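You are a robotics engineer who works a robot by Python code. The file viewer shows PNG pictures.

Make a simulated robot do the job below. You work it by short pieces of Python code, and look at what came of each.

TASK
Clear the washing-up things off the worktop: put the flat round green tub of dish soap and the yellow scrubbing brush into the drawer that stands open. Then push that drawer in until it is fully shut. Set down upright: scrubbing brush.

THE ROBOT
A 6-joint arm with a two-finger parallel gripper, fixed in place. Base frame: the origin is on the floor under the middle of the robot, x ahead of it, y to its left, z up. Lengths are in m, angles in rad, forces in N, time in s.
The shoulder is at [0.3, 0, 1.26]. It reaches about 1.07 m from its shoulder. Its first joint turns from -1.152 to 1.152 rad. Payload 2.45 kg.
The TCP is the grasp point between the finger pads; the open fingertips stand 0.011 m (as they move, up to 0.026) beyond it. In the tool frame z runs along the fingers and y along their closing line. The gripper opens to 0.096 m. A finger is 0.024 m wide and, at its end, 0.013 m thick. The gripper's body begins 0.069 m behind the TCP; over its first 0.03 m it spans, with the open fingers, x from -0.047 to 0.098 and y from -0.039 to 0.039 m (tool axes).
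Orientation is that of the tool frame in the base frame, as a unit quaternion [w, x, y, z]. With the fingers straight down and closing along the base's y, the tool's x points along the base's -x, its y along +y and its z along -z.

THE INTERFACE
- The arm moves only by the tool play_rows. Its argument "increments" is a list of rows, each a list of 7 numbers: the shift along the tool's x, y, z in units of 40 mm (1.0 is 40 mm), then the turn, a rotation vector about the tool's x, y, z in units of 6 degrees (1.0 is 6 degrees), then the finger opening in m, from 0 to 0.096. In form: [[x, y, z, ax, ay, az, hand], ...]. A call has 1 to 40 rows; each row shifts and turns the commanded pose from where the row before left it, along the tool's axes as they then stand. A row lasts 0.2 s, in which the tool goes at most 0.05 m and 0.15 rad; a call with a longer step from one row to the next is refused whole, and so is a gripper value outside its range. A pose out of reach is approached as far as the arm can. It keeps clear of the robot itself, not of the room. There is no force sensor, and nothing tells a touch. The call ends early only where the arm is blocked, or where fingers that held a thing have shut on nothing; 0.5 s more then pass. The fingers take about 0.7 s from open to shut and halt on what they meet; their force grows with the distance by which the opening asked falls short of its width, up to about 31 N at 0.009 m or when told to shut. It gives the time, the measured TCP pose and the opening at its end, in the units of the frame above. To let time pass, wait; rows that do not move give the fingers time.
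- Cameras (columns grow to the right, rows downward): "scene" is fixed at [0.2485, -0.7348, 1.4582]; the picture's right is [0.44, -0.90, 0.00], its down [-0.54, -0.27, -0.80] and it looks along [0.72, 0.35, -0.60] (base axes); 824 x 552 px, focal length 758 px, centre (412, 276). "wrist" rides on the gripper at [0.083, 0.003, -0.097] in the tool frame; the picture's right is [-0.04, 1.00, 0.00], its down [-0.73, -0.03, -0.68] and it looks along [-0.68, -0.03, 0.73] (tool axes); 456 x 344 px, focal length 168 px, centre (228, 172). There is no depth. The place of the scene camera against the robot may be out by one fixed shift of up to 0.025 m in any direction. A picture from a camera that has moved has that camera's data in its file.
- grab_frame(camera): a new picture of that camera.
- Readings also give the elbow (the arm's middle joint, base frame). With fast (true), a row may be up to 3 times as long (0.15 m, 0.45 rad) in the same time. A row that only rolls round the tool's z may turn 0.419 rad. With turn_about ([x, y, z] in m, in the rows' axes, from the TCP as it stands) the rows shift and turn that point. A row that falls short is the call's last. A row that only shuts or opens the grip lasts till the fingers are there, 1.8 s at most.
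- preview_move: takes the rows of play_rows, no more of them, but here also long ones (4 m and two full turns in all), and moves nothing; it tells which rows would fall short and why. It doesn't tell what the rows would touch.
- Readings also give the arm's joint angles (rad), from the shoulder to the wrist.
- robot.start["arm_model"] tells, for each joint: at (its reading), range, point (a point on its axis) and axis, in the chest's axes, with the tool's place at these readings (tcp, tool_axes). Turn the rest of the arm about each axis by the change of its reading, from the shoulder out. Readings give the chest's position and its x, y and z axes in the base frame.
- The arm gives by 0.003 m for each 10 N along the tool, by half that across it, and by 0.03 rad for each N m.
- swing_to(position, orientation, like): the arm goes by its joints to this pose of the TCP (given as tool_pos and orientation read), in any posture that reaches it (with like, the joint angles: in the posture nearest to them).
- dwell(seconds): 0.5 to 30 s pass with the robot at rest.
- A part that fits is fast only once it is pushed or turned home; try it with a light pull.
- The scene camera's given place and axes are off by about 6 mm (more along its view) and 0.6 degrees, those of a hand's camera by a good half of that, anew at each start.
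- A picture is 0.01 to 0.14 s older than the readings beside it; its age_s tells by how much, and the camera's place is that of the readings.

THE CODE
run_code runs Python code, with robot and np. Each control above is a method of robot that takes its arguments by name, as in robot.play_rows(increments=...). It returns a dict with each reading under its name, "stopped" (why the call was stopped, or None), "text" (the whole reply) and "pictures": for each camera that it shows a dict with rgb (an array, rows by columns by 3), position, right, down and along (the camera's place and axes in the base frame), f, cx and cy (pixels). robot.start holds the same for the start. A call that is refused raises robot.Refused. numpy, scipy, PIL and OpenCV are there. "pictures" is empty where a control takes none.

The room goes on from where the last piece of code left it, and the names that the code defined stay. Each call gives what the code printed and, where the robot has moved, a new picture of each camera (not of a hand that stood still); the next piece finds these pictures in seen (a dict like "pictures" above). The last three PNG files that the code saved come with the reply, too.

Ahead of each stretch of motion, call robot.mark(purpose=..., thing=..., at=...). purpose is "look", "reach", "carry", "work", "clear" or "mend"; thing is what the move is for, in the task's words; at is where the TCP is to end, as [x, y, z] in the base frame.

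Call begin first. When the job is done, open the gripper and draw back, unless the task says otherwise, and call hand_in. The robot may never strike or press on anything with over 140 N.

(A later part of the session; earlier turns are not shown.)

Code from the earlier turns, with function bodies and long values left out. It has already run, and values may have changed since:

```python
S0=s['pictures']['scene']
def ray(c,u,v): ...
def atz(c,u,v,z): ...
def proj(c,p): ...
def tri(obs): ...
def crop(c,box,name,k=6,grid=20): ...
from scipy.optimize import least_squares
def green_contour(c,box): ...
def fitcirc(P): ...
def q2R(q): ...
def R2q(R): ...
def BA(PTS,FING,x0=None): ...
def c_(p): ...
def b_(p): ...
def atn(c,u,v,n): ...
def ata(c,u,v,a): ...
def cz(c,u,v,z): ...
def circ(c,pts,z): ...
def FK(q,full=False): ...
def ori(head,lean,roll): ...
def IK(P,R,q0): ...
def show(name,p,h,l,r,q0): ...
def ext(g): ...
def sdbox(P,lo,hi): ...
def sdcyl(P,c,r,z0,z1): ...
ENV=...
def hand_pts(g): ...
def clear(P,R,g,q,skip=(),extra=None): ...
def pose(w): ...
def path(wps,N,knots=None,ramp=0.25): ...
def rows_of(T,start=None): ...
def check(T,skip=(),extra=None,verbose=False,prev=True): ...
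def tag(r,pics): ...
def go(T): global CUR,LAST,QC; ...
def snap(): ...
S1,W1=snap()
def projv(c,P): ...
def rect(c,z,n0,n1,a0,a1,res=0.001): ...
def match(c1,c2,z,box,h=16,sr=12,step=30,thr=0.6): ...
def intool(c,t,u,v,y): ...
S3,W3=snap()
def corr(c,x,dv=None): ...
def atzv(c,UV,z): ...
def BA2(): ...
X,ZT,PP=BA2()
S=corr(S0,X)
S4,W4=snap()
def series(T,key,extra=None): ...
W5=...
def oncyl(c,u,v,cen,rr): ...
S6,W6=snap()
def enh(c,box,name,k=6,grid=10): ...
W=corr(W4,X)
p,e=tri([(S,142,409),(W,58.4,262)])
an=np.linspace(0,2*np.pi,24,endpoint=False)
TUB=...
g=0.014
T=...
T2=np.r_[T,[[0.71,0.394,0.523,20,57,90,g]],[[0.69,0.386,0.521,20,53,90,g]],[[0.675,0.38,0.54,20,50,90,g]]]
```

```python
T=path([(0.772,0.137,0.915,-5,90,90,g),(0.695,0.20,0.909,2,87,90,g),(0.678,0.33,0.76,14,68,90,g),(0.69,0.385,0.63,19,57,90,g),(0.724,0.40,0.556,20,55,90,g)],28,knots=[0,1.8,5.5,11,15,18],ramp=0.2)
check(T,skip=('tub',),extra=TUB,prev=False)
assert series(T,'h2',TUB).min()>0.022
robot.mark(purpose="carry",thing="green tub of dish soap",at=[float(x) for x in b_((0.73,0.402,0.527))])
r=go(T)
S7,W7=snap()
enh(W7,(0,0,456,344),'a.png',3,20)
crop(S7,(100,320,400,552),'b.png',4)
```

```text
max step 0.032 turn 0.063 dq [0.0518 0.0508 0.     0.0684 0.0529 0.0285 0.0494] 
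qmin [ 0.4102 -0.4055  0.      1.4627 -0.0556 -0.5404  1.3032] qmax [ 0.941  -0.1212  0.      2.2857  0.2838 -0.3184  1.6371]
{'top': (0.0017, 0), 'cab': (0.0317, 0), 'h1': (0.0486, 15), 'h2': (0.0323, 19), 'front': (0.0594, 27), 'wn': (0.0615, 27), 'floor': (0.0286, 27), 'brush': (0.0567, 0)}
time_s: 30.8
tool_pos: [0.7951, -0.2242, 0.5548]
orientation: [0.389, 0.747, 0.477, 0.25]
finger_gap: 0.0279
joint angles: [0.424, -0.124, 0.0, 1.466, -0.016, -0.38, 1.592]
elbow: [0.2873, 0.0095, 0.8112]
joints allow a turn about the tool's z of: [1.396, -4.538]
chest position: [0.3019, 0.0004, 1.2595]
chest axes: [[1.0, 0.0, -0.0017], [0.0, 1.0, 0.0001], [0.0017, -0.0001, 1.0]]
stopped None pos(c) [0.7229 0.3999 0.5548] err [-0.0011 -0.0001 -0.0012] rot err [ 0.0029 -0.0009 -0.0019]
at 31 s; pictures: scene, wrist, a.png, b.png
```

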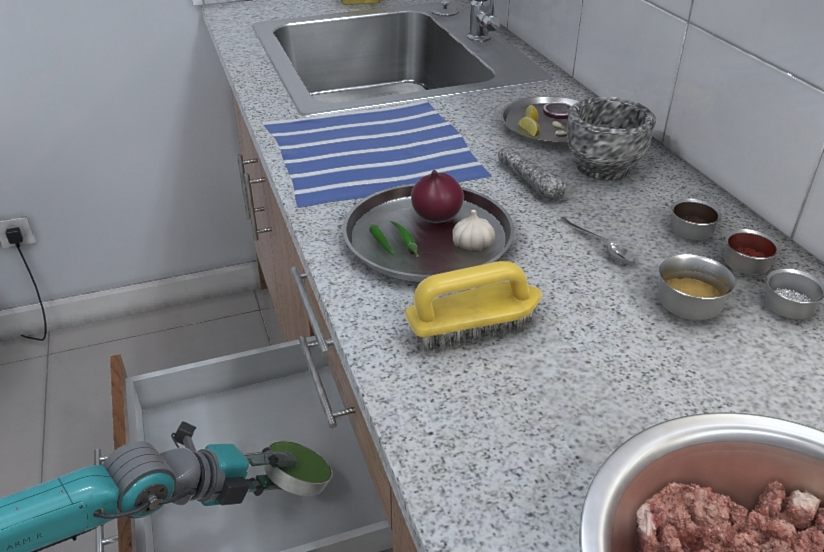

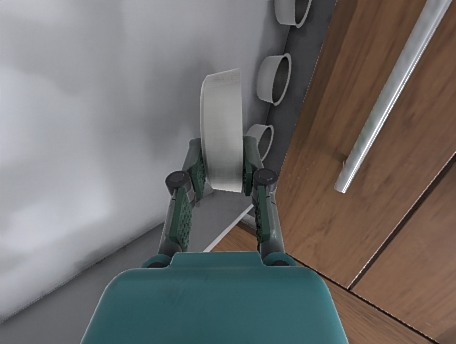

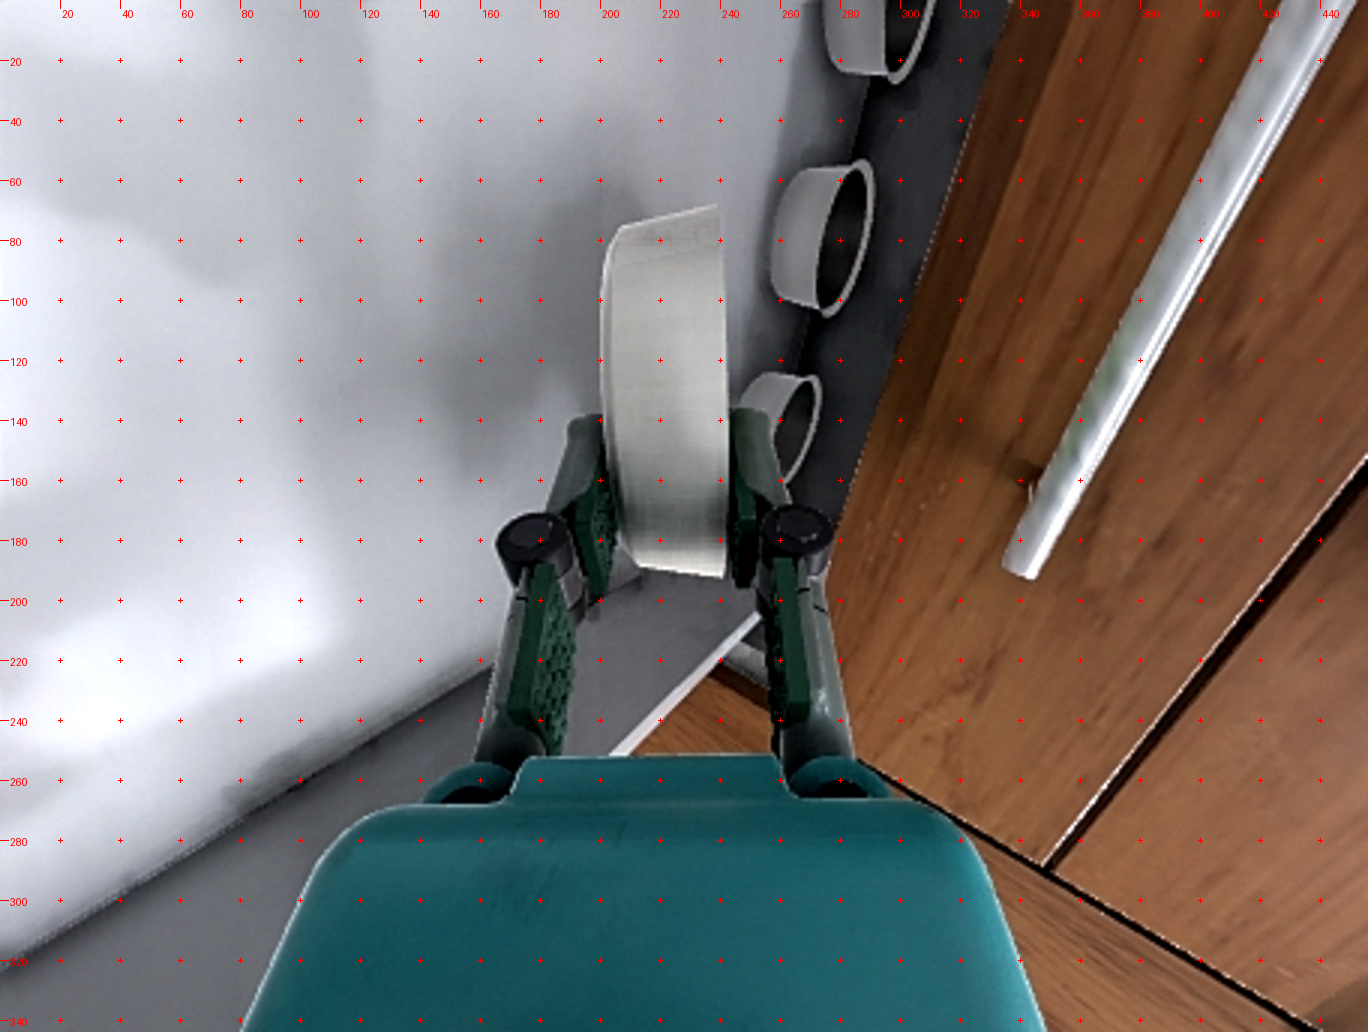

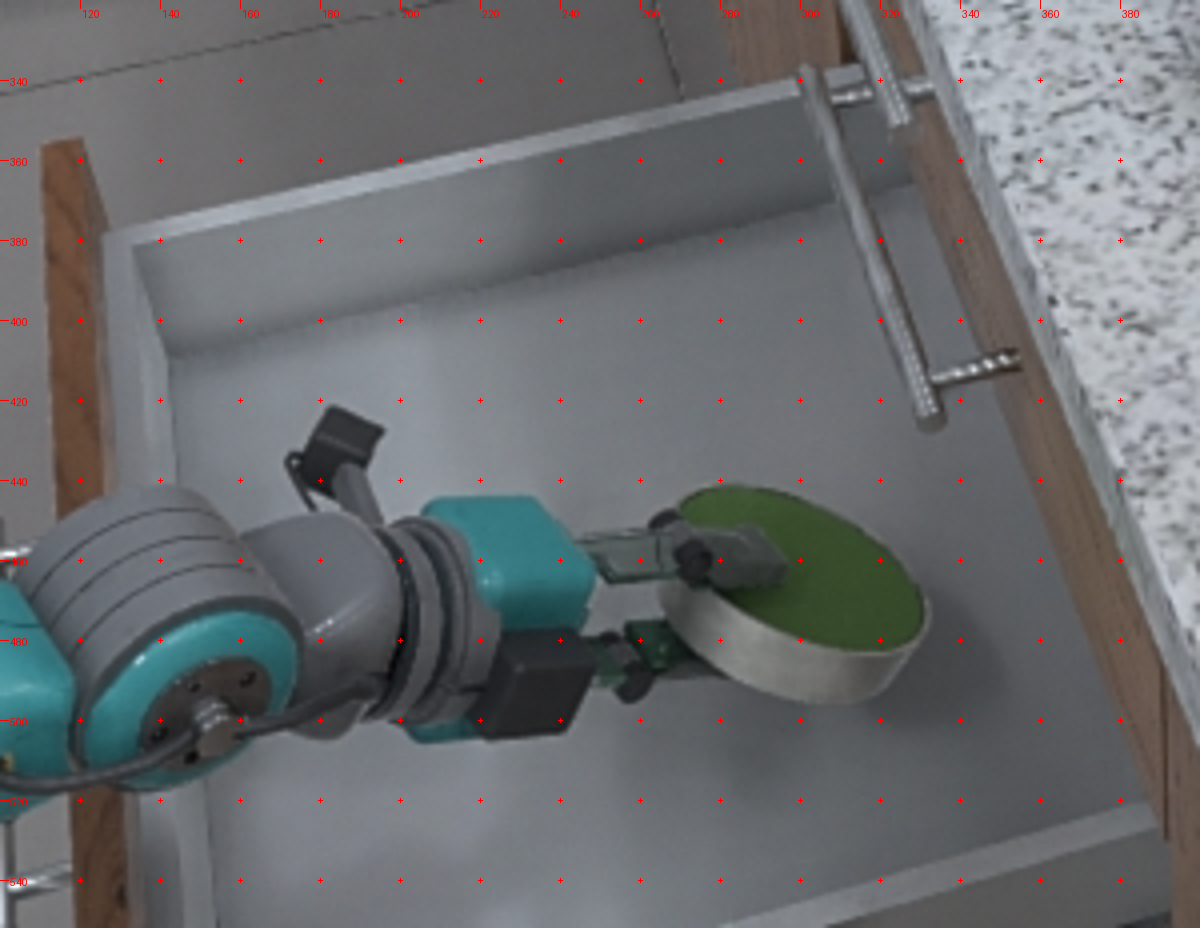

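```python
W=corr(W7,X)
for a in (0.266,0.27,0.274):
    print(a,'top W',[ata(W,u,v,a) for u,v in[(203,251.3),(252,204.5)]],'S',[ata(S,u,v,a) for u,v in[(386,520.3),(280,551)]],'floor',[ata(W,u,v,a) for u,v in[(1,322.3),(100,259.5),(164,219.3)]])
print('bowls',[cz(W,u,v,0.463) for u,v in[(257,88),(274,10),(247,135),(208,185)]],'back',cz(W,285,42,0.463))
print('h2 end',c_(tri([(S,333,425),(W,339.5,190.5)])[0]),tri([(S,333,425),(W,339.5,190.5)])[1])
print('front bottom',[atn(W,u,v,0.85) for u,v in[(336,1),(278,176),(348,290)]])
print('rail?',[atn(W,u,v,0.85) for u,v in[(357,1),(290,176)]])
p,e=tri([(W,348,290),(corr(W5,X),100,1.5)]);
print(c_(W['position']))
enh(W7,(220,0,400,240),'a.png',5,20)
```

```text
0.266 top W [array([0.744 , 0.266 , 0.5329]), array([0.8793, 0.266 , 0.5351])] S [array([0.8542, 0.266 , 0.5462]), array([0.7037, 0.266 , 0.5489])] floor [array([0.5964, 0.266 , 0.4581]), array([0.6636, 0.266 , 0.4559]), array([0.7471, 0.266 , 0.4537])]
0.27 top W [array([0.7415, 0.27  , 0.5347]), array([0.8739, 0.27  , 0.5368])] S [array([0.8553, 0.27  , 0.5404]), array([0.7039, 0.27  , 0.5431])] floor [array([0.597 , 0.27  , 0.4615]), array([0.6628, 0.27  , 0.4593]), array([0.7445, 0.27  , 0.4572])]
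0.274 top W [array([0.7389, 0.274 , 0.5365]), array([0.8684, 0.274 , 0.5386])] S [array([0.8565, 0.274 , 0.5346]), array([0.7041, 0.274 , 0.5373])] floor [array([0.5976, 0.274 , 0.4649]), array([0.662 , 0.274 , 0.4628]), array([0.7418, 0.274 , 0.4607])]
bowls [array([0.9488, 0.4611, 0.463 ]), array([0.9514, 0.5743, 0.463 ]), array([0.9479, 0.3711, 0.463 ]), array([0.8323, 0.2947, 0.463 ])] back [1.0344 0.5537 0.463 ]
h2 end [0.8131 0.3788 0.6398] [array([-0. ,  0.2]), array([ 0.2, -0.1])]
front bottom [array([0.85  , 0.5398, 0.5711]), array([0.85  , 0.3526, 0.5703]), array([0.85  , 0.232 , 0.7077])]
rail? [array([0.85  , 0.5387, 0.5885]), array([0.85  , 0.3591, 0.5856])]
[0.6249 0.4518 0.6163]
at 31 s; pictures: a.png
```

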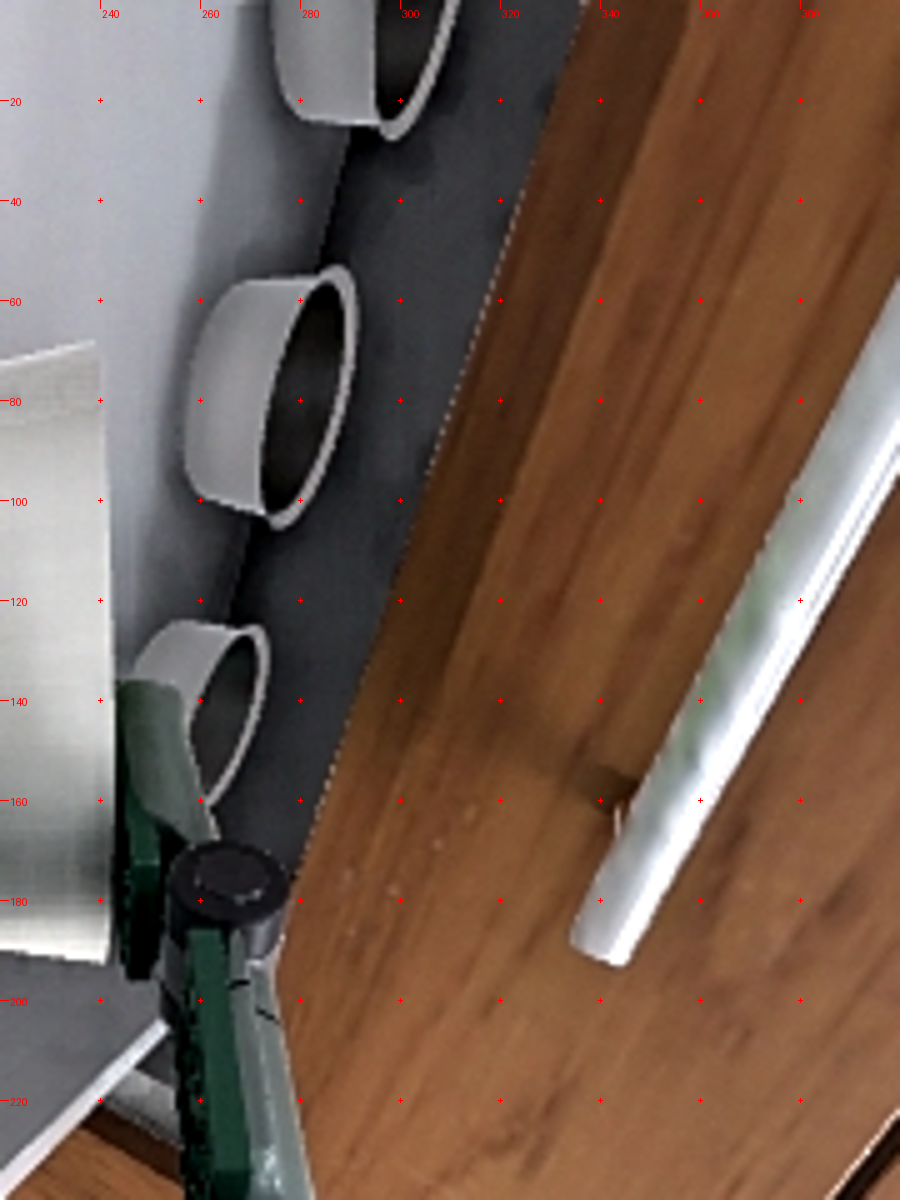

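```python
T=path([(0.73,0.402,0.528,20,55,90,g)],5,ramp=0.5)
E=[[0.73,0.402,z,20,55,90,gg] for z,gg in[(0.528,0.032),(0.5275,0.042),(0.527,0.054),(0.526,0.066),(0.524,0.076),(0.5225,0.084)]]
T=np.r_[T,E]
check(T,skip=('tub',),prev=False)
robot.mark(purpose="carry",thing="green tub of dish soap",at=[float(x) for x in b_(T[-1][:3])])
r=go(T)
S8,W8=snap()
enh(W8,(0,0,456,344),'a.png',3,20)
crop(S8,(180,410,380,552),'b.png',6)
```

```text
max step 0.009 turn 0.000 dq [0.0037 0.0118 0.     0.0351 0.0083 0.0232 0.0074] 
qmin [ 0.4203 -0.1178  0.      1.3284 -0.0292 -0.3746  1.5994] qmax [ 0.4209 -0.0774  0.      1.4522 -0.0243 -0.2912  1.6045]
{'front': (0.0348, 10), 'wf': (0.0562, 10), 'wn': (0.0492, 10), 'floor': (0.0067, 10)}
time_s: 34.7
tool_pos: [0.8002, -0.2271, 0.5241]
orientation: [0.389, 0.748, 0.477, 0.248]
finger_gap: 0.084
joint angles: [0.424, -0.084, 0.0, 1.339, -0.024, -0.297, 1.599]
elbow: [0.3032, -0.0038, 0.812]
joints allow a turn about the tool's z of: [1.396, -4.538]
chest position: [0.3019, 0.0004, 1.2595]
chest axes: [[1.0, 0.0, -0.0017], [0.0, 1.0, 0.0001], [0.0017, -0.0001, 1.0]]
stopped None pos(c) [0.7285 0.4014 0.5241] err [-0.0015 -0.0006  0.0016] rot err [-0.0004  0.0008 -0.0044]
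at 35 s; pictures: scene, wrist, a.png, b.png
```

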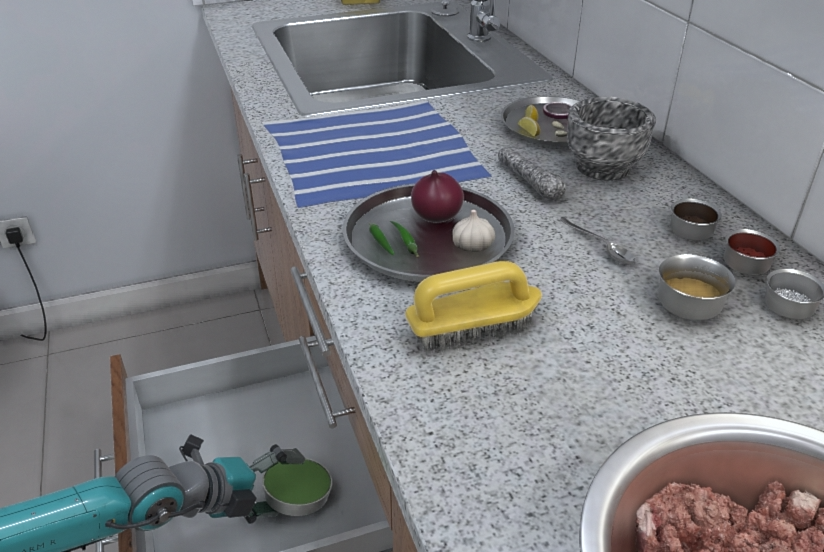

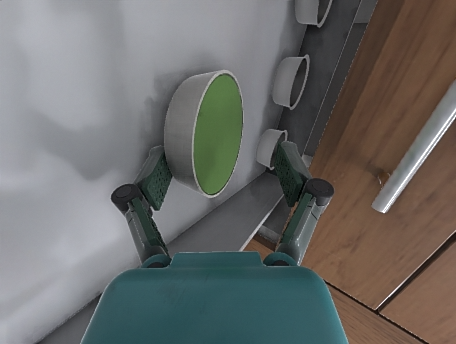

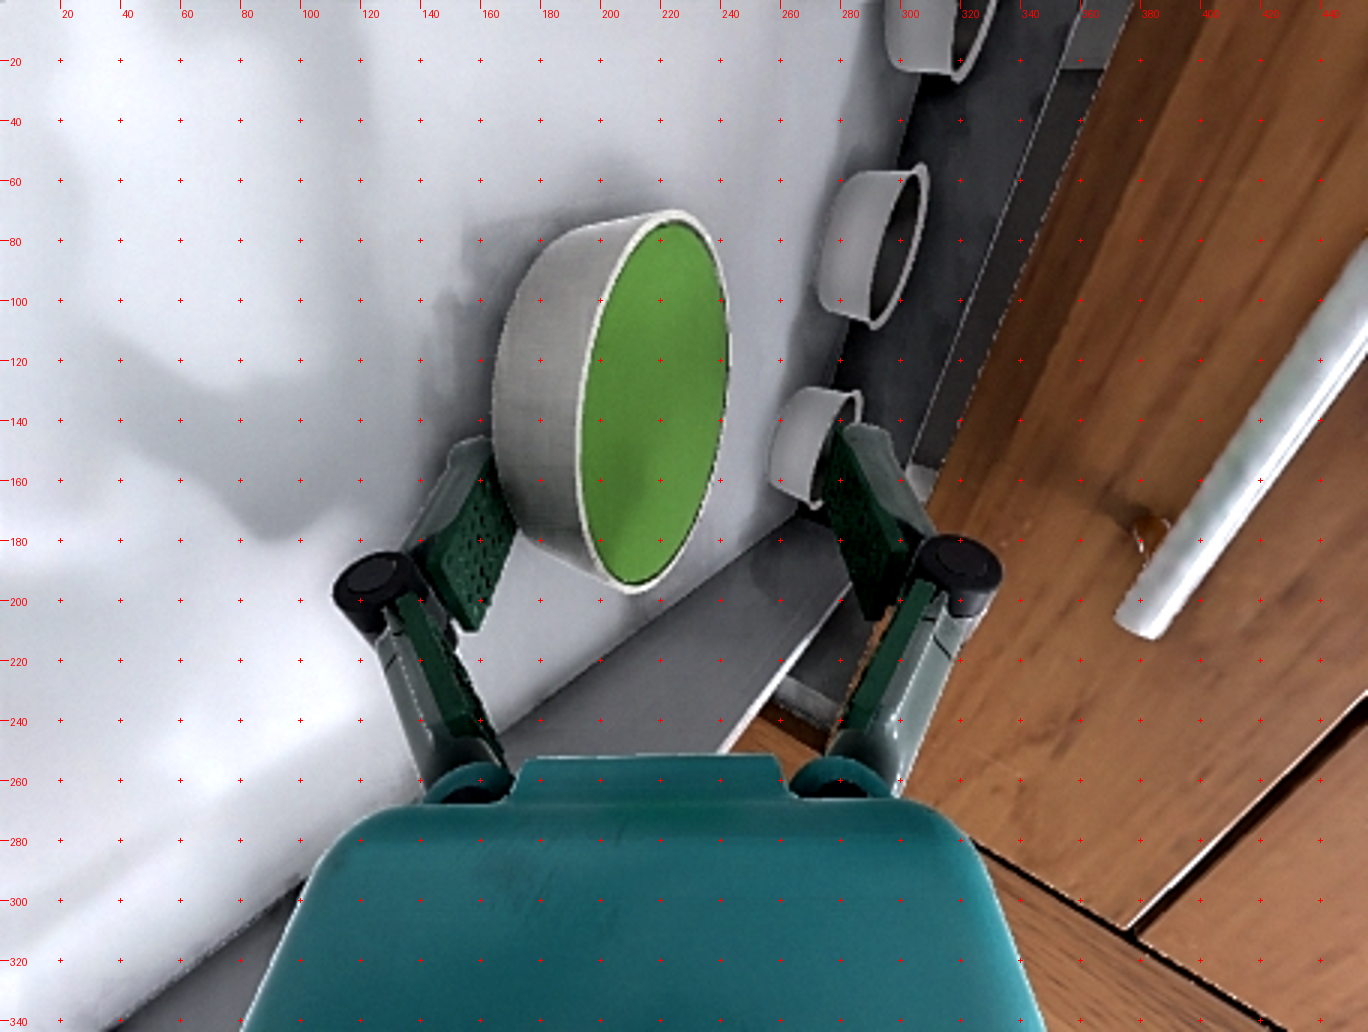

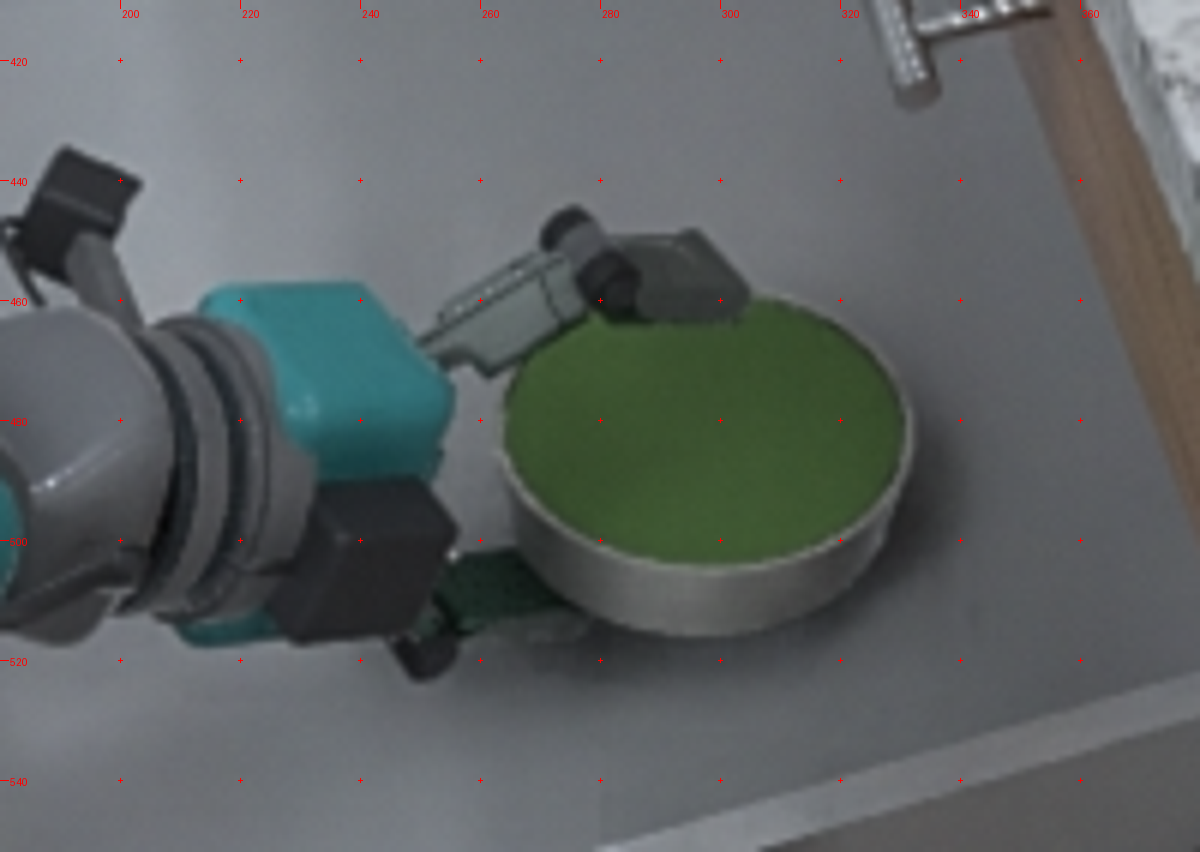

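```python
W=corr(W8,X)
def fitdisc(obs,c0,r=0.0508):
    def f(v):
        nrm=b_(np.array([v[3],v[4],1.]));nrm/=np.linalg.norm(nrm);C=b_(v[:3]);out=[]
        for c,UV in obs:
            for u,w in UV:
                o,d=ray(c,u,w);p=o+d*((C-o)@nrm)/(d@nrm);q=C+(p-C)*r/np.linalg.norm(p-C)
                out.append((np.linalg.norm(p-C)-r)/0.001)
        return np.array(out)
    o=least_squares(f,np.r_[c0,0.1,0],loss='soft_l1');return o.x,np.std(o.fun)
cw=green_contour(W8,(190,68,246,200))[::10]
cs=[(264.3,480),(270,493),(285,502.3),(300,504),(318,499),(330.5,482),(324,467.5),(310,460.8)]
for obs in ([(W,cw)],[(W,cw),(S,cs)]):
    v,e=fitdisc(obs,(0.76,0.41,0.5));t=np.arctan(np.hypot(v[3],v[4]))
    print(v,e,np.degrees(t),'low',v[2]-0.027*np.cos(t)-0.047*np.sin(t),'near',v[2]-0.027*np.cos(t)+0.047*np.sin(t))
# brush geometry
W3c,W4c,W1c=corr(W3,X),corr(W4,X),corr(W1,X)
for n,ob in [('post1',[(S,426.5,316.3),(W3c,59,185.5),(W4c,76,116)]),('post2',[(S,521,294),(W3c,80,31)])]:
    p,e=tri(ob);print(n,c_(p),e)
sil=[(S,445,272.3),(S,470,267),(S,495,262),(S,445,293),(S,470,287.5),(S,495,282),(W3c,32,50),(W3c,22.7,100),(W3c,14,150),(W4c,48.5,10),(W4c,39.5,60),(W1c,43,315),(W1c,53,292)]
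def f(v):
    p=b_((0.92,v[0],v[2]));q=b_((1.01,v[1],v[2]));ax=(q-p)/np.linalg.norm(q-p);o=[]
    for c,u,w in sil[:-2]:
        oo,d=ray(c,u,w);m=np.cross(d,ax);o.append(abs((p-oo)@m)/np.linalg.norm(m)-v[3])
    return np.array(o)*1000
o=least_squares(f,[0.256,0.256,0.95,0.01]);print(o.x,o.fun)
```

```text
[0.7561 0.4142 0.5013 0.2122 0.1135] 0.2214892968271926 13.531109185210354 low 0.46408304333889344 near 0.4860765321443619
[0.7565 0.414  0.5011 0.2102 0.1126] 0.47129052118246006 13.413686327073382 low 0.4639339661920966 near 0.485740111128809
post1 [0.9053 0.2506 0.9156] [array([0.1, 0.6]), array([-0.9,  0.1]), array([-0.3, -0.1])]
post2 [1.0178 0.2434 0.9234] [array([-0. ,  0.3]), array([-0.6, -0.4])]
[0.2683 0.2675 0.944  0.0113] [-0.0049  0.1115 -0.1065  0.0753 -0.0508 -0.1794  0.0954 -0.2178 -0.2921
  0.2255  0.3437]
at 35 s; pictures: none, as the robot has not moved
```

```python
hd=np.array([np.cos(np.radians(20)),np.sin(np.radians(20))])
def bk(d): return np.array([0.73,0.402])-hd*d
T=path([(*bk(0.004),0.5195,20,52,90,0.084),(*bk(0.02),0.518,20,48,90,0.084),(*bk(0.034),0.535,20,46,90,0.084)],9,knots=[0,2,5.5,8],ramp=0.2)
check(T,skip=('tub',),prev=False)
robot.mark(purpose="clear",thing="green tub of dish soap",at=[float(x) for x in b_(T[-1][:3])])
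r=go(T)
S9,W9=snap()
enh(W9,(0,0,456,344),'a.png',3,20)
crop(S9,(180,410,380,552),'b.png',6)
```

```text
max step 0.010 turn 0.026 dq [0.0031 0.0167 0.     0.0449 0.0034 0.0415 0.0037] 
qmin [ 0.4205 -0.1379  0.      1.3314 -0.0274 -0.5534  1.5904] qmax [ 0.4209 -0.0763  0.      1.4941 -0.0145 -0.3072  1.6027]
{'front': (0.0365, 0), 'wf': (0.0575, 0), 'wn': (0.0471, 5), 'floor': (0.0046, 3)}
time_s: 36.9
tool_pos: [0.7688, -0.2126, 0.5347]
orientation: [0.33, 0.775, 0.496, 0.21]
finger_gap: 0.0835
joint angles: [0.422, -0.143, 0.0, 1.503, -0.016, -0.553, 1.59]
elbow: [0.2769, 0.0078, 0.8123]
joints allow a turn about the tool's z of: [1.396, -4.538]
chest position: [0.3018, 0.0005, 1.2595]
chest axes: [[1.0, 0.0, -0.0016], [0.0, 1.0, 0.0], [0.0016, 0.0, 1.0]]
stopped None pos(c) [0.696  0.3897 0.5347] err [-0.002  -0.0007 -0.0003] rot err [-0.0014 -0.0016 -0.0019]
at 37 s; pictures: scene, wrist, a.png, b.png
```

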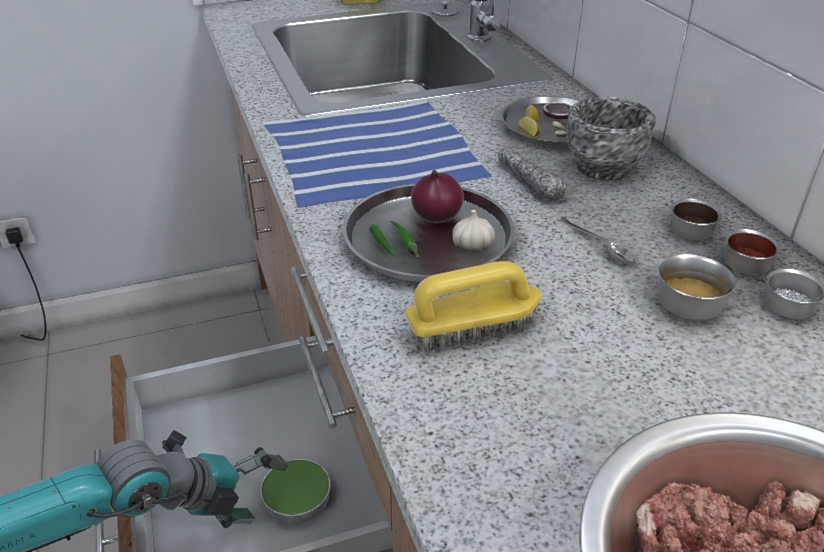

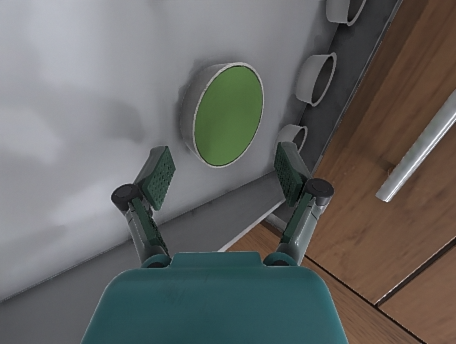

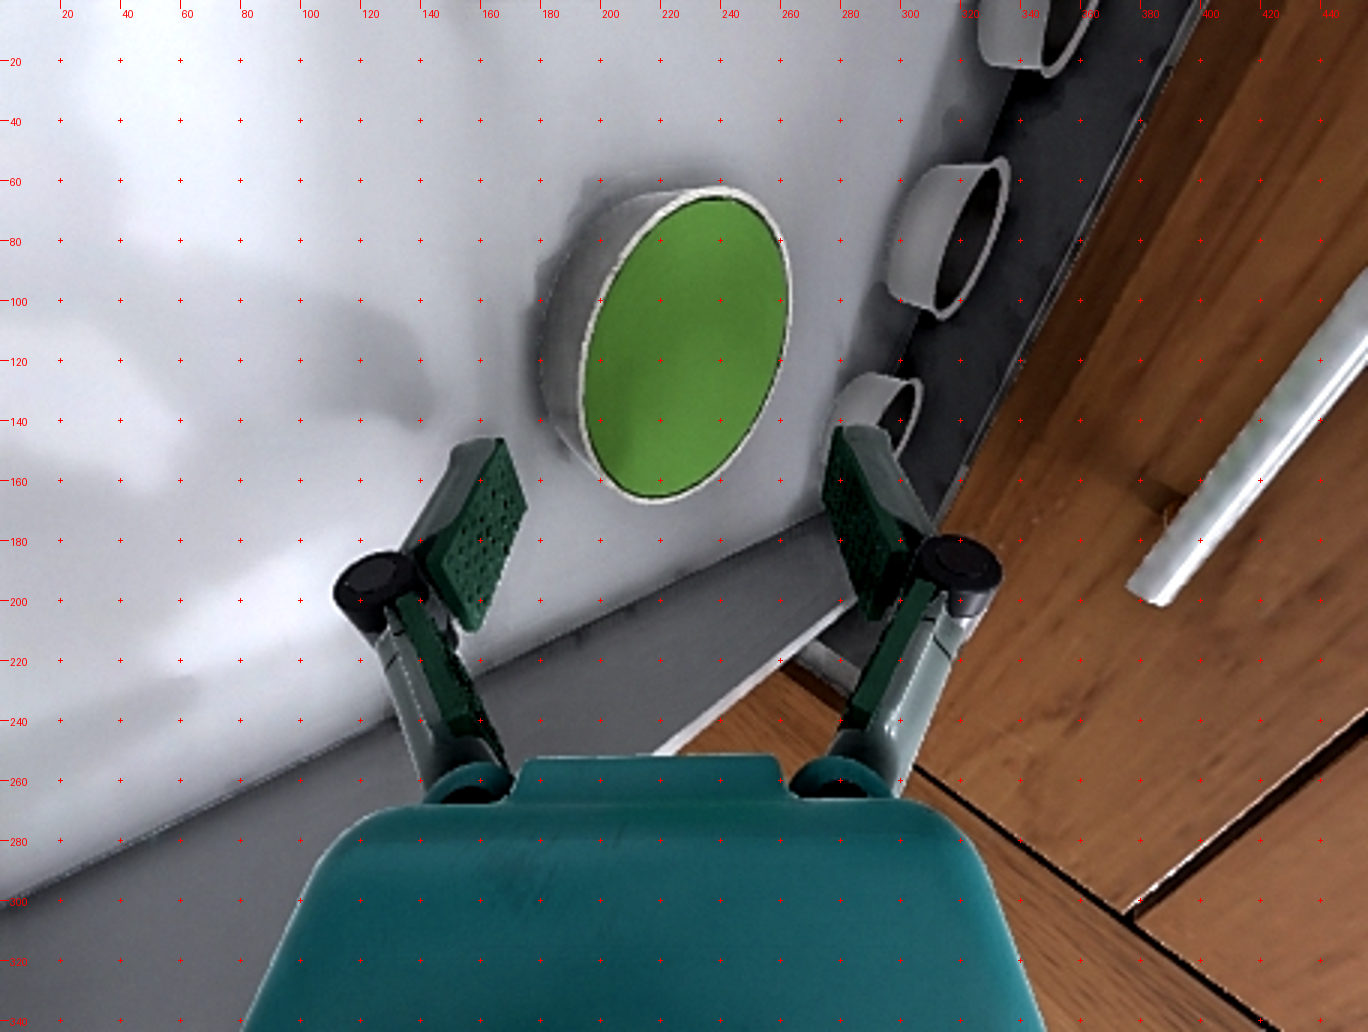

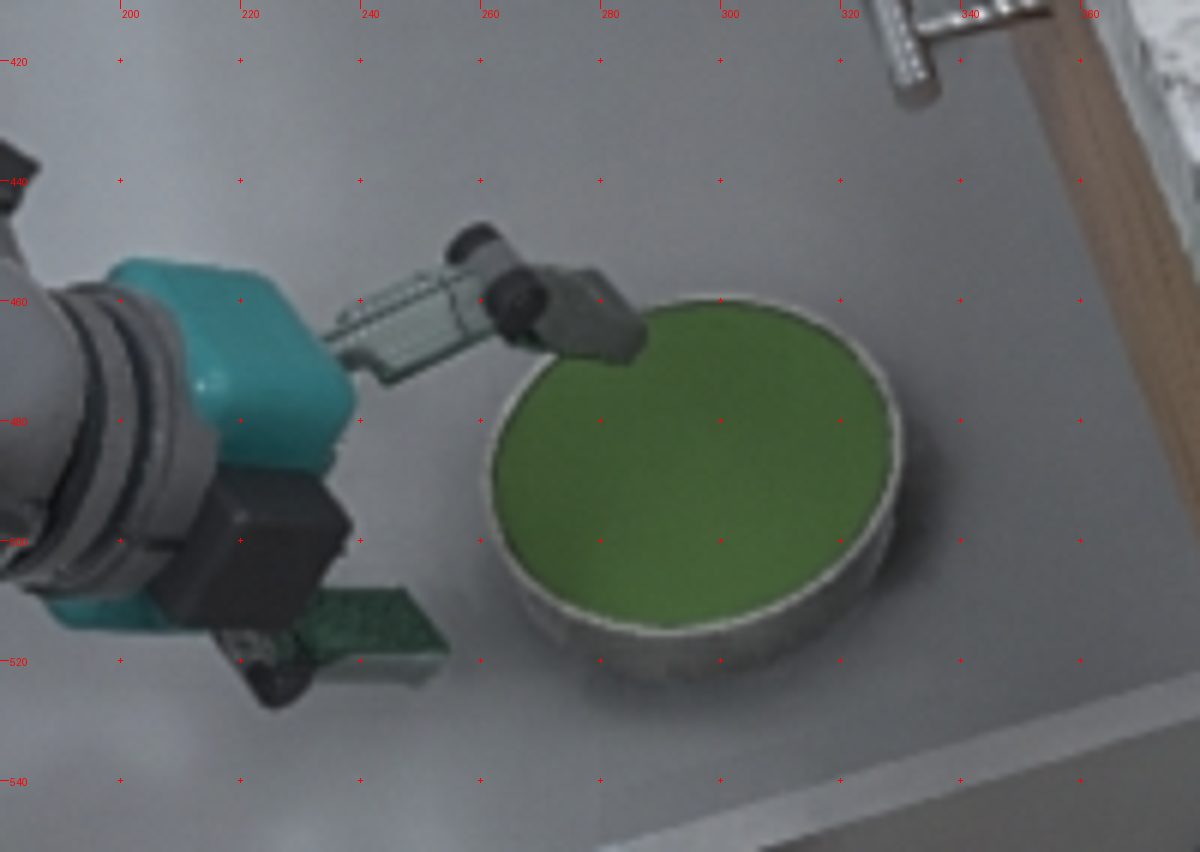

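```python
W=corr(W9,X)
v,e=fitdisc([(W,green_contour(W9,(190,60,266,170))[::10])],(0.76,0.41,0.5));print(v,e)
ZF=v[2]-0.027;ENV['tub']=('c',tuple(v[:2]),0.055,0.463,0.492)
q0=[0.7,0.6,0,1.7,0,-1.8,0]
for l in (24,28,32):
    show('grasp',(0.965,0.258,0.953),0,l,0,q0);show('lift',(0.96,0.258,0.99),0,l,0,q0);show('mid',(0.72,0.42,0.98),20,l+8,0,q0);show('mid',(0.7,0.5,0.85),30,l,0,q0);show('place',(0.715,0.57,0.536),30,l,0,q0)
T=path([(0.70,0.37,0.66,17,46,65,0.078),(0.725,0.31,0.90,9,46,22,0.068),(0.80,0.275,1.015,4,43,7,0.064),(0.933,0.258,1.012,0,31,0,0.06)],26,ramp=0.25)
check(T,verbose=True)
print(series(T,'top'),series(T,'brush'))
```

```text
[0.7522 0.4096 0.4916 0.0041 0.0056] 0.16053441980917277
grasp (0.965, 0.258, 0.953) (0, 24, 0) [ 0.71  0.71  0.    1.51 -0.03 -1.8   0.06] err 0.0000 elbow [0.536 0.234 0.95 ] wrist [0.875 0.258 1.155]
lift (0.96, 0.258, 0.99) (0, 24, 0) [ 0.71  0.75  0.    1.54 -0.03 -1.88  0.06] err 0.0000 elbow [0.547 0.235 0.962] wrist [0.87  0.258 1.192]
mid (0.72, 0.42, 0.98) (20, 32, 0) [ 0.37  0.33  0.    2.25 -0.03 -2.01  0.03] err 0.0048 elbow [0.383 0.283 0.852] wrist [0.609 0.379 1.164]
mid (0.7, 0.5, 0.85) (30, 24, 0) [ 0.24  0.23  0.    2.02 -0.01 -1.83  0.01] err 0.0000 elbow [0.337 0.284 0.836] wrist [0.622 0.455 1.052]
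place (0.715, 0.57, 0.536) (30, 24, 0) [ 0.14  0.23  0.    1.2  -0.06 -1.01  0.14] err 0.0000 elbow [0.328 0.295 0.836] wrist [0.637 0.525 0.738]
grasp (0.965, 0.258, 0.953) (0, 28, 0) [ 0.71  0.68  0.    1.55 -0.04 -1.74  0.06] err 0.0000 elbow [0.525 0.233 0.939] wrist [0.861 0.258 1.149]
lift (0.96, 0.258, 0.99) (0, 28, 0) [ 0.71  0.72  0.    1.59 -0.04 -1.82  0.06] err 0.0000 elbow [0.537 0.234 0.951] wrist [0.856 0.258 1.186]
mid (0.72, 0.42, 0.98) (20, 36, 0) [ 0.37  0.3   0.    2.28 -0.04 -1.95  0.03] err 0.0000 elbow [0.372 0.278 0.847] wrist [0.598 0.375 1.159]
mid (0.7, 0.5, 0.85) (30, 28, 0) [ 0.24  0.2   0.    2.05 -0.01 -1.76  0.01] err 0.0000 elbow [0.324 0.276 0.831] wrist [0.61  0.448 1.046]
place (0.715, 0.57, 0.536) (30, 28, 0) [ 0.14  0.2   0.    1.22 -0.07 -0.94  0.15] err 0.0000 elbow [0.318 0.288 0.832] wrist [0.625 0.518 0.732]
grasp (0.965, 0.258, 0.953) (0, 32, 0) [ 0.71  0.64  0.    1.6  -0.04 -1.68  0.06] err 0.0000 elbow [0.513 0.233 0.928] wrist [0.848 0.258 1.141]
lift (0.96, 0.258, 0.99) (0, 32, 0) [ 0.7   0.68  0.    1.64 -0.04 -1.76  0.06] err 0.0000 elbow [0.526 0.234 0.94 ] wrist [0.843 0.258 1.178]
mid (0.72, 0.42, 0.98) (20, 40, 0) [ 0.37  0.26  0.    2.3  -0.04 -1.87  0.03] err 0.0000 elbow [0.358 0.272 0.841] wrist [0.586 0.371 1.15 ]
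mid (0.7, 0.5, 0.85) (30, 32, 0) [ 0.24  0.16  0.    2.07 -0.01 -1.68  0.01] err 0.0000 elbow [0.31  0.268 0.827] wrist [0.598 0.441 1.038]
place (0.715, 0.57, 0.536) (30, 32, 0) [ 0.13  0.17  0.    1.24 -0.09 -0.86  0.16] err 0.0000 elbow [0.308 0.281 0.828] wrist [0.613 0.511 0.724]
0 [ 0.698  0.39   0.538 19.929 46.    89.287  0.084] [ 0.42 -0.14  0.    1.51 -0.02 -0.56  1.58] err 0.0000
1 [ 0.698  0.389  0.549 19.716 46.    87.192  0.083] [ 0.42 -0.15  0.    1.54 -0.02 -0.59  1.54] err 0.0000
2 [ 0.698  0.386  0.565 19.362 46.    83.851  0.083] [ 0.43 -0.16  0.    1.59 -0.02 -0.63  1.49] err 0.0000
3 [ 0.698  0.383  0.586 18.872 46.    79.48   0.081] [ 0.43 -0.17  0.    1.66 -0.02 -0.68  1.42] err 0.0000
4 [ 0.699  0.379  0.612 18.256 46.    74.364  0.08 ] [ 0.44 -0.18  0.    1.73 -0.02 -0.75  1.33] err 0.0000
5 [ 0.7    0.374  0.64  17.536 46.    68.834  0.079] [ 0.45 -0.19  0.    1.81 -0.03 -0.82  1.24] err 0.0000
6 [ 0.7    0.368  0.669 16.742 46.    63.224  0.078] [ 0.46 -0.19  0.    1.89 -0.03 -0.89  1.14] err 0.0000
7 [ 0.701  0.362  0.699 15.877 46.    57.505  0.076] [ 0.47 -0.19  0.    1.96 -0.03 -0.97  1.05] err 0.0000
8 [ 0.703  0.355  0.73  14.946 46.    51.697  0.075] [ 0.48 -0.18  0.    2.03 -0.03 -1.05  0.95] err 0.0000
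9 [ 0.706  0.347  0.761 13.962 46.    45.906  0.074] [ 0.5  -0.17  0.    2.1  -0.03 -1.13  0.84] err 0.0000
10 [ 0.709  0.34   0.791 12.939 46.    40.239  0.072] [ 0.51 -0.14  0.    2.16 -0.03 -1.21  0.74] err 0.0000
11 [ 0.712  0.332  0.822 11.889 46.    34.802  0.071] [ 0.53 -0.11  0.    2.21 -0.03 -1.29  0.65] err 0.0000
12 [ 0.716  0.324  0.851 10.827 46.    29.702  0.07 ] [ 0.54 -0.07  0.    2.25 -0.03 -1.38  0.56] err 0.0000
13 [ 0.721  0.316  0.88   9.764 46.    25.045  0.069] [ 0.56 -0.03  0.    2.29 -0.04 -1.46  0.48] err 0.0000
14 [ 0.727  0.308  0.908  8.711 45.986 20.918  0.068] [ 0.58  0.02  0.    2.32 -0.04 -1.54  0.4 ] err 0.0000
15 [ 0.737  0.3    0.94   7.618 45.706 17.081  0.067] [ 0.6   0.1   0.    2.34 -0.04 -1.64  0.33] err 0.0000
16 [ 0.753  0.291  0.972  6.494 45.123 13.52   0.066] [ 0.62  0.19  0.    2.33 -0.04 -1.74  0.27] err 0.0000
17 [ 0.772  0.283  0.999  5.379 44.306 10.352  0.065] [ 0.64  0.29  0.    2.3  -0.04 -1.81  0.21] err 0.0000
18 [ 0.793  0.277  1.014  4.314 43.326  7.699  0.064] [ 0.65  0.36  0.    2.25 -0.04 -1.85  0.16] err 0.0000
19 [ 0.816  0.272  1.015  3.319 42.016  5.548  0.063] [ 0.66  0.4   0.    2.18 -0.04 -1.85  0.13] err 0.0000
20 [ 0.842  0.267  1.015  2.388 39.884  3.661  0.062] [ 0.68  0.46  0.    2.09 -0.04 -1.86  0.1 ] err 0.0000
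21 [ 0.87   0.263  1.014  1.568 37.329  2.158  0.062] [ 0.69  0.52  0.    1.99 -0.04 -1.86  0.08] err 0.0000
22 [ 0.895  0.261  1.014  0.898 34.828  1.095  0.061] [ 0.69  0.58  0.    1.89 -0.04 -1.87  0.07] err 0.0000
23 [ 0.915  0.259  1.013  0.404 32.78   0.438  0.06 ] [ 0.7   0.63  0.    1.81 -0.04 -1.87  0.06] err 0.0000
24 [ 0.928  0.258  1.012  0.102 31.456  0.101  0.06 ] [ 0.7   0.66  0.    1.75 -0.04 -1.86  0.06] err 0.0000
25 [ 0.933  0.258  1.012 -0.    31.     0.     0.06 ] [ 0.7   0.67  0.    1.73 -0.04 -1.86  0.06] err 0.0000
max step 0.037 turn 0.091 dq [0.0211 0.0948 0.     0.1005 0.0027 0.0989 0.1013] 
qmin [ 0.4212 -0.194   0.      1.5058 -0.0427 -1.8674  0.0552] qmax [ 0.7015  0.6742  0.      2.3372 -0.0151 -0.5623  1.5788]
{'top': (0.0619, 13), 'h1': (0.0662, 9), 'h2': (0.0629, 4), 'front': (0.0535, 0), 'wn': (0.0507, 0), 'floor': (0.0263, 0), 'brush': (0.0224, 25), 'tub': (0.0216, 0)}
every row is in reach
[0.2463 0.2394 0.2274 0.2105 0.1902 0.1685 0.1468 0.1287 0.114  0.0987
 0.0803 0.0684 0.0645 0.0619 0.0659 0.0702 0.0829 0.0973 0.1076 0.1087
 0.1093 0.1093 0.1089 0.1082 0.1077 0.1074] [0.3237 0.3158 0.3037 0.2872 0.2686 0.2483 0.2299 0.2141 0.2016 0.193
 0.1825 0.1676 0.156  0.1464 0.1384 0.1266 0.11   0.0932 0.0787 0.0606
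 0.043  0.027  0.0241 0.0233 0.0227 0.0224]
at 37 s; pictures: scene, wrist
```

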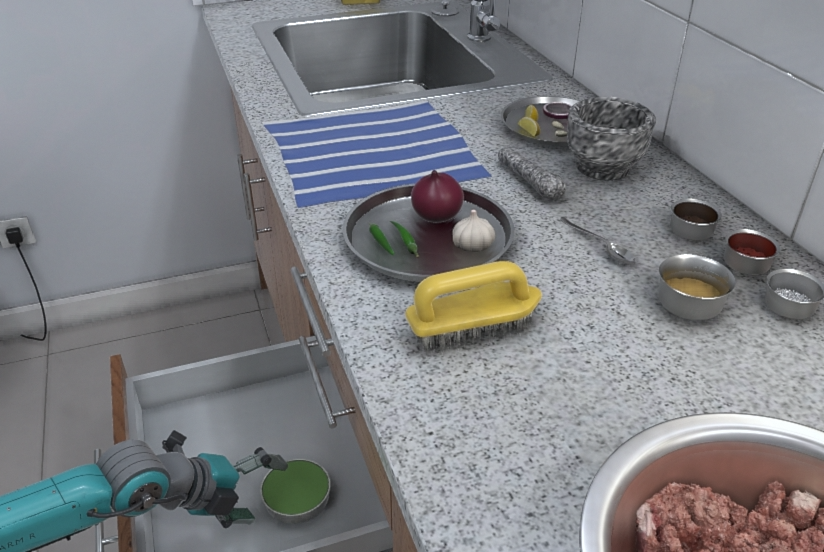

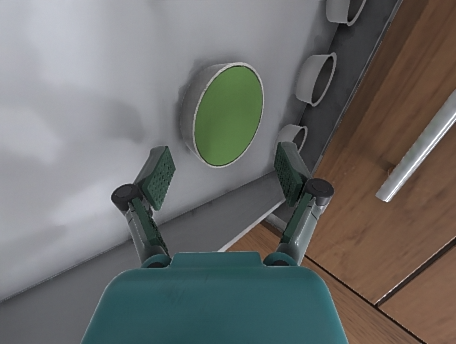

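```python
T=path([(0.70,0.37,0.66,17,46,65,0.078),(0.727,0.31,0.90,9,46,22,0.068),(0.805,0.276,1.013,4,42,7,0.064),(0.933,0.26,1.01,0,29,0,0.06)],24,ramp=0.25)
check(T)
robot.mark(purpose="reach",thing="yellow scrubbing brush",at=[float(x) for x in b_((0.963,0.26,0.952))])
r=go(T)
S10,W10=snap()
crop(W10,(110,0,350,200),'a.png',5)
crop(S10,(340,150,580,370),'b.png',5)
```

```text
max step 0.040 turn 0.097 dq [0.0222 0.1051 0.     0.1119 0.0029 0.106  0.109 ] 
qmin [ 0.4213 -0.1934  0.      1.5077 -0.0423 -1.8911  0.0579] qmax [ 0.6991  0.6884  0.      2.3297 -0.0152 -0.5638  1.5769]
{'top': (0.0603, 12), 'h1': (0.066, 8), 'h2': (0.0631, 3), 'front': (0.0539, 0), 'wn': (0.0509, 0), 'floor': (0.0268, 0), 'brush': (0.0204, 23), 'tub': (0.0217, 0)}
every row is in reach
time_s: 42.1
tool_pos: [0.845, -0.4696, 1.0117]
orientation: [0.232, 0.369, 0.895, -0.095]
finger_gap: 0.0609
joint angles: [0.7, 0.689, 0.0, 1.716, -0.04, -1.897, 0.061]
elbow: [0.5439, -0.2027, 0.9421]
joints allow a turn about the tool's z of: [2.793, -2.967]
chest position: [0.3026, -0.0002, 1.2585]
chest axes: [[1.0, 0.0, -0.0019], [0.0, 1.0, 0.0006], [0.0019, -0.0006, 1.0]]
stopped None pos(c) [0.9309 0.2606 1.0117] err [-0.0021  0.0006  0.0017] rot err [ 0.0012 -0.0006 -0.0016]
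at 42 s; pictures: scene, wrist, a.png, b.png
```

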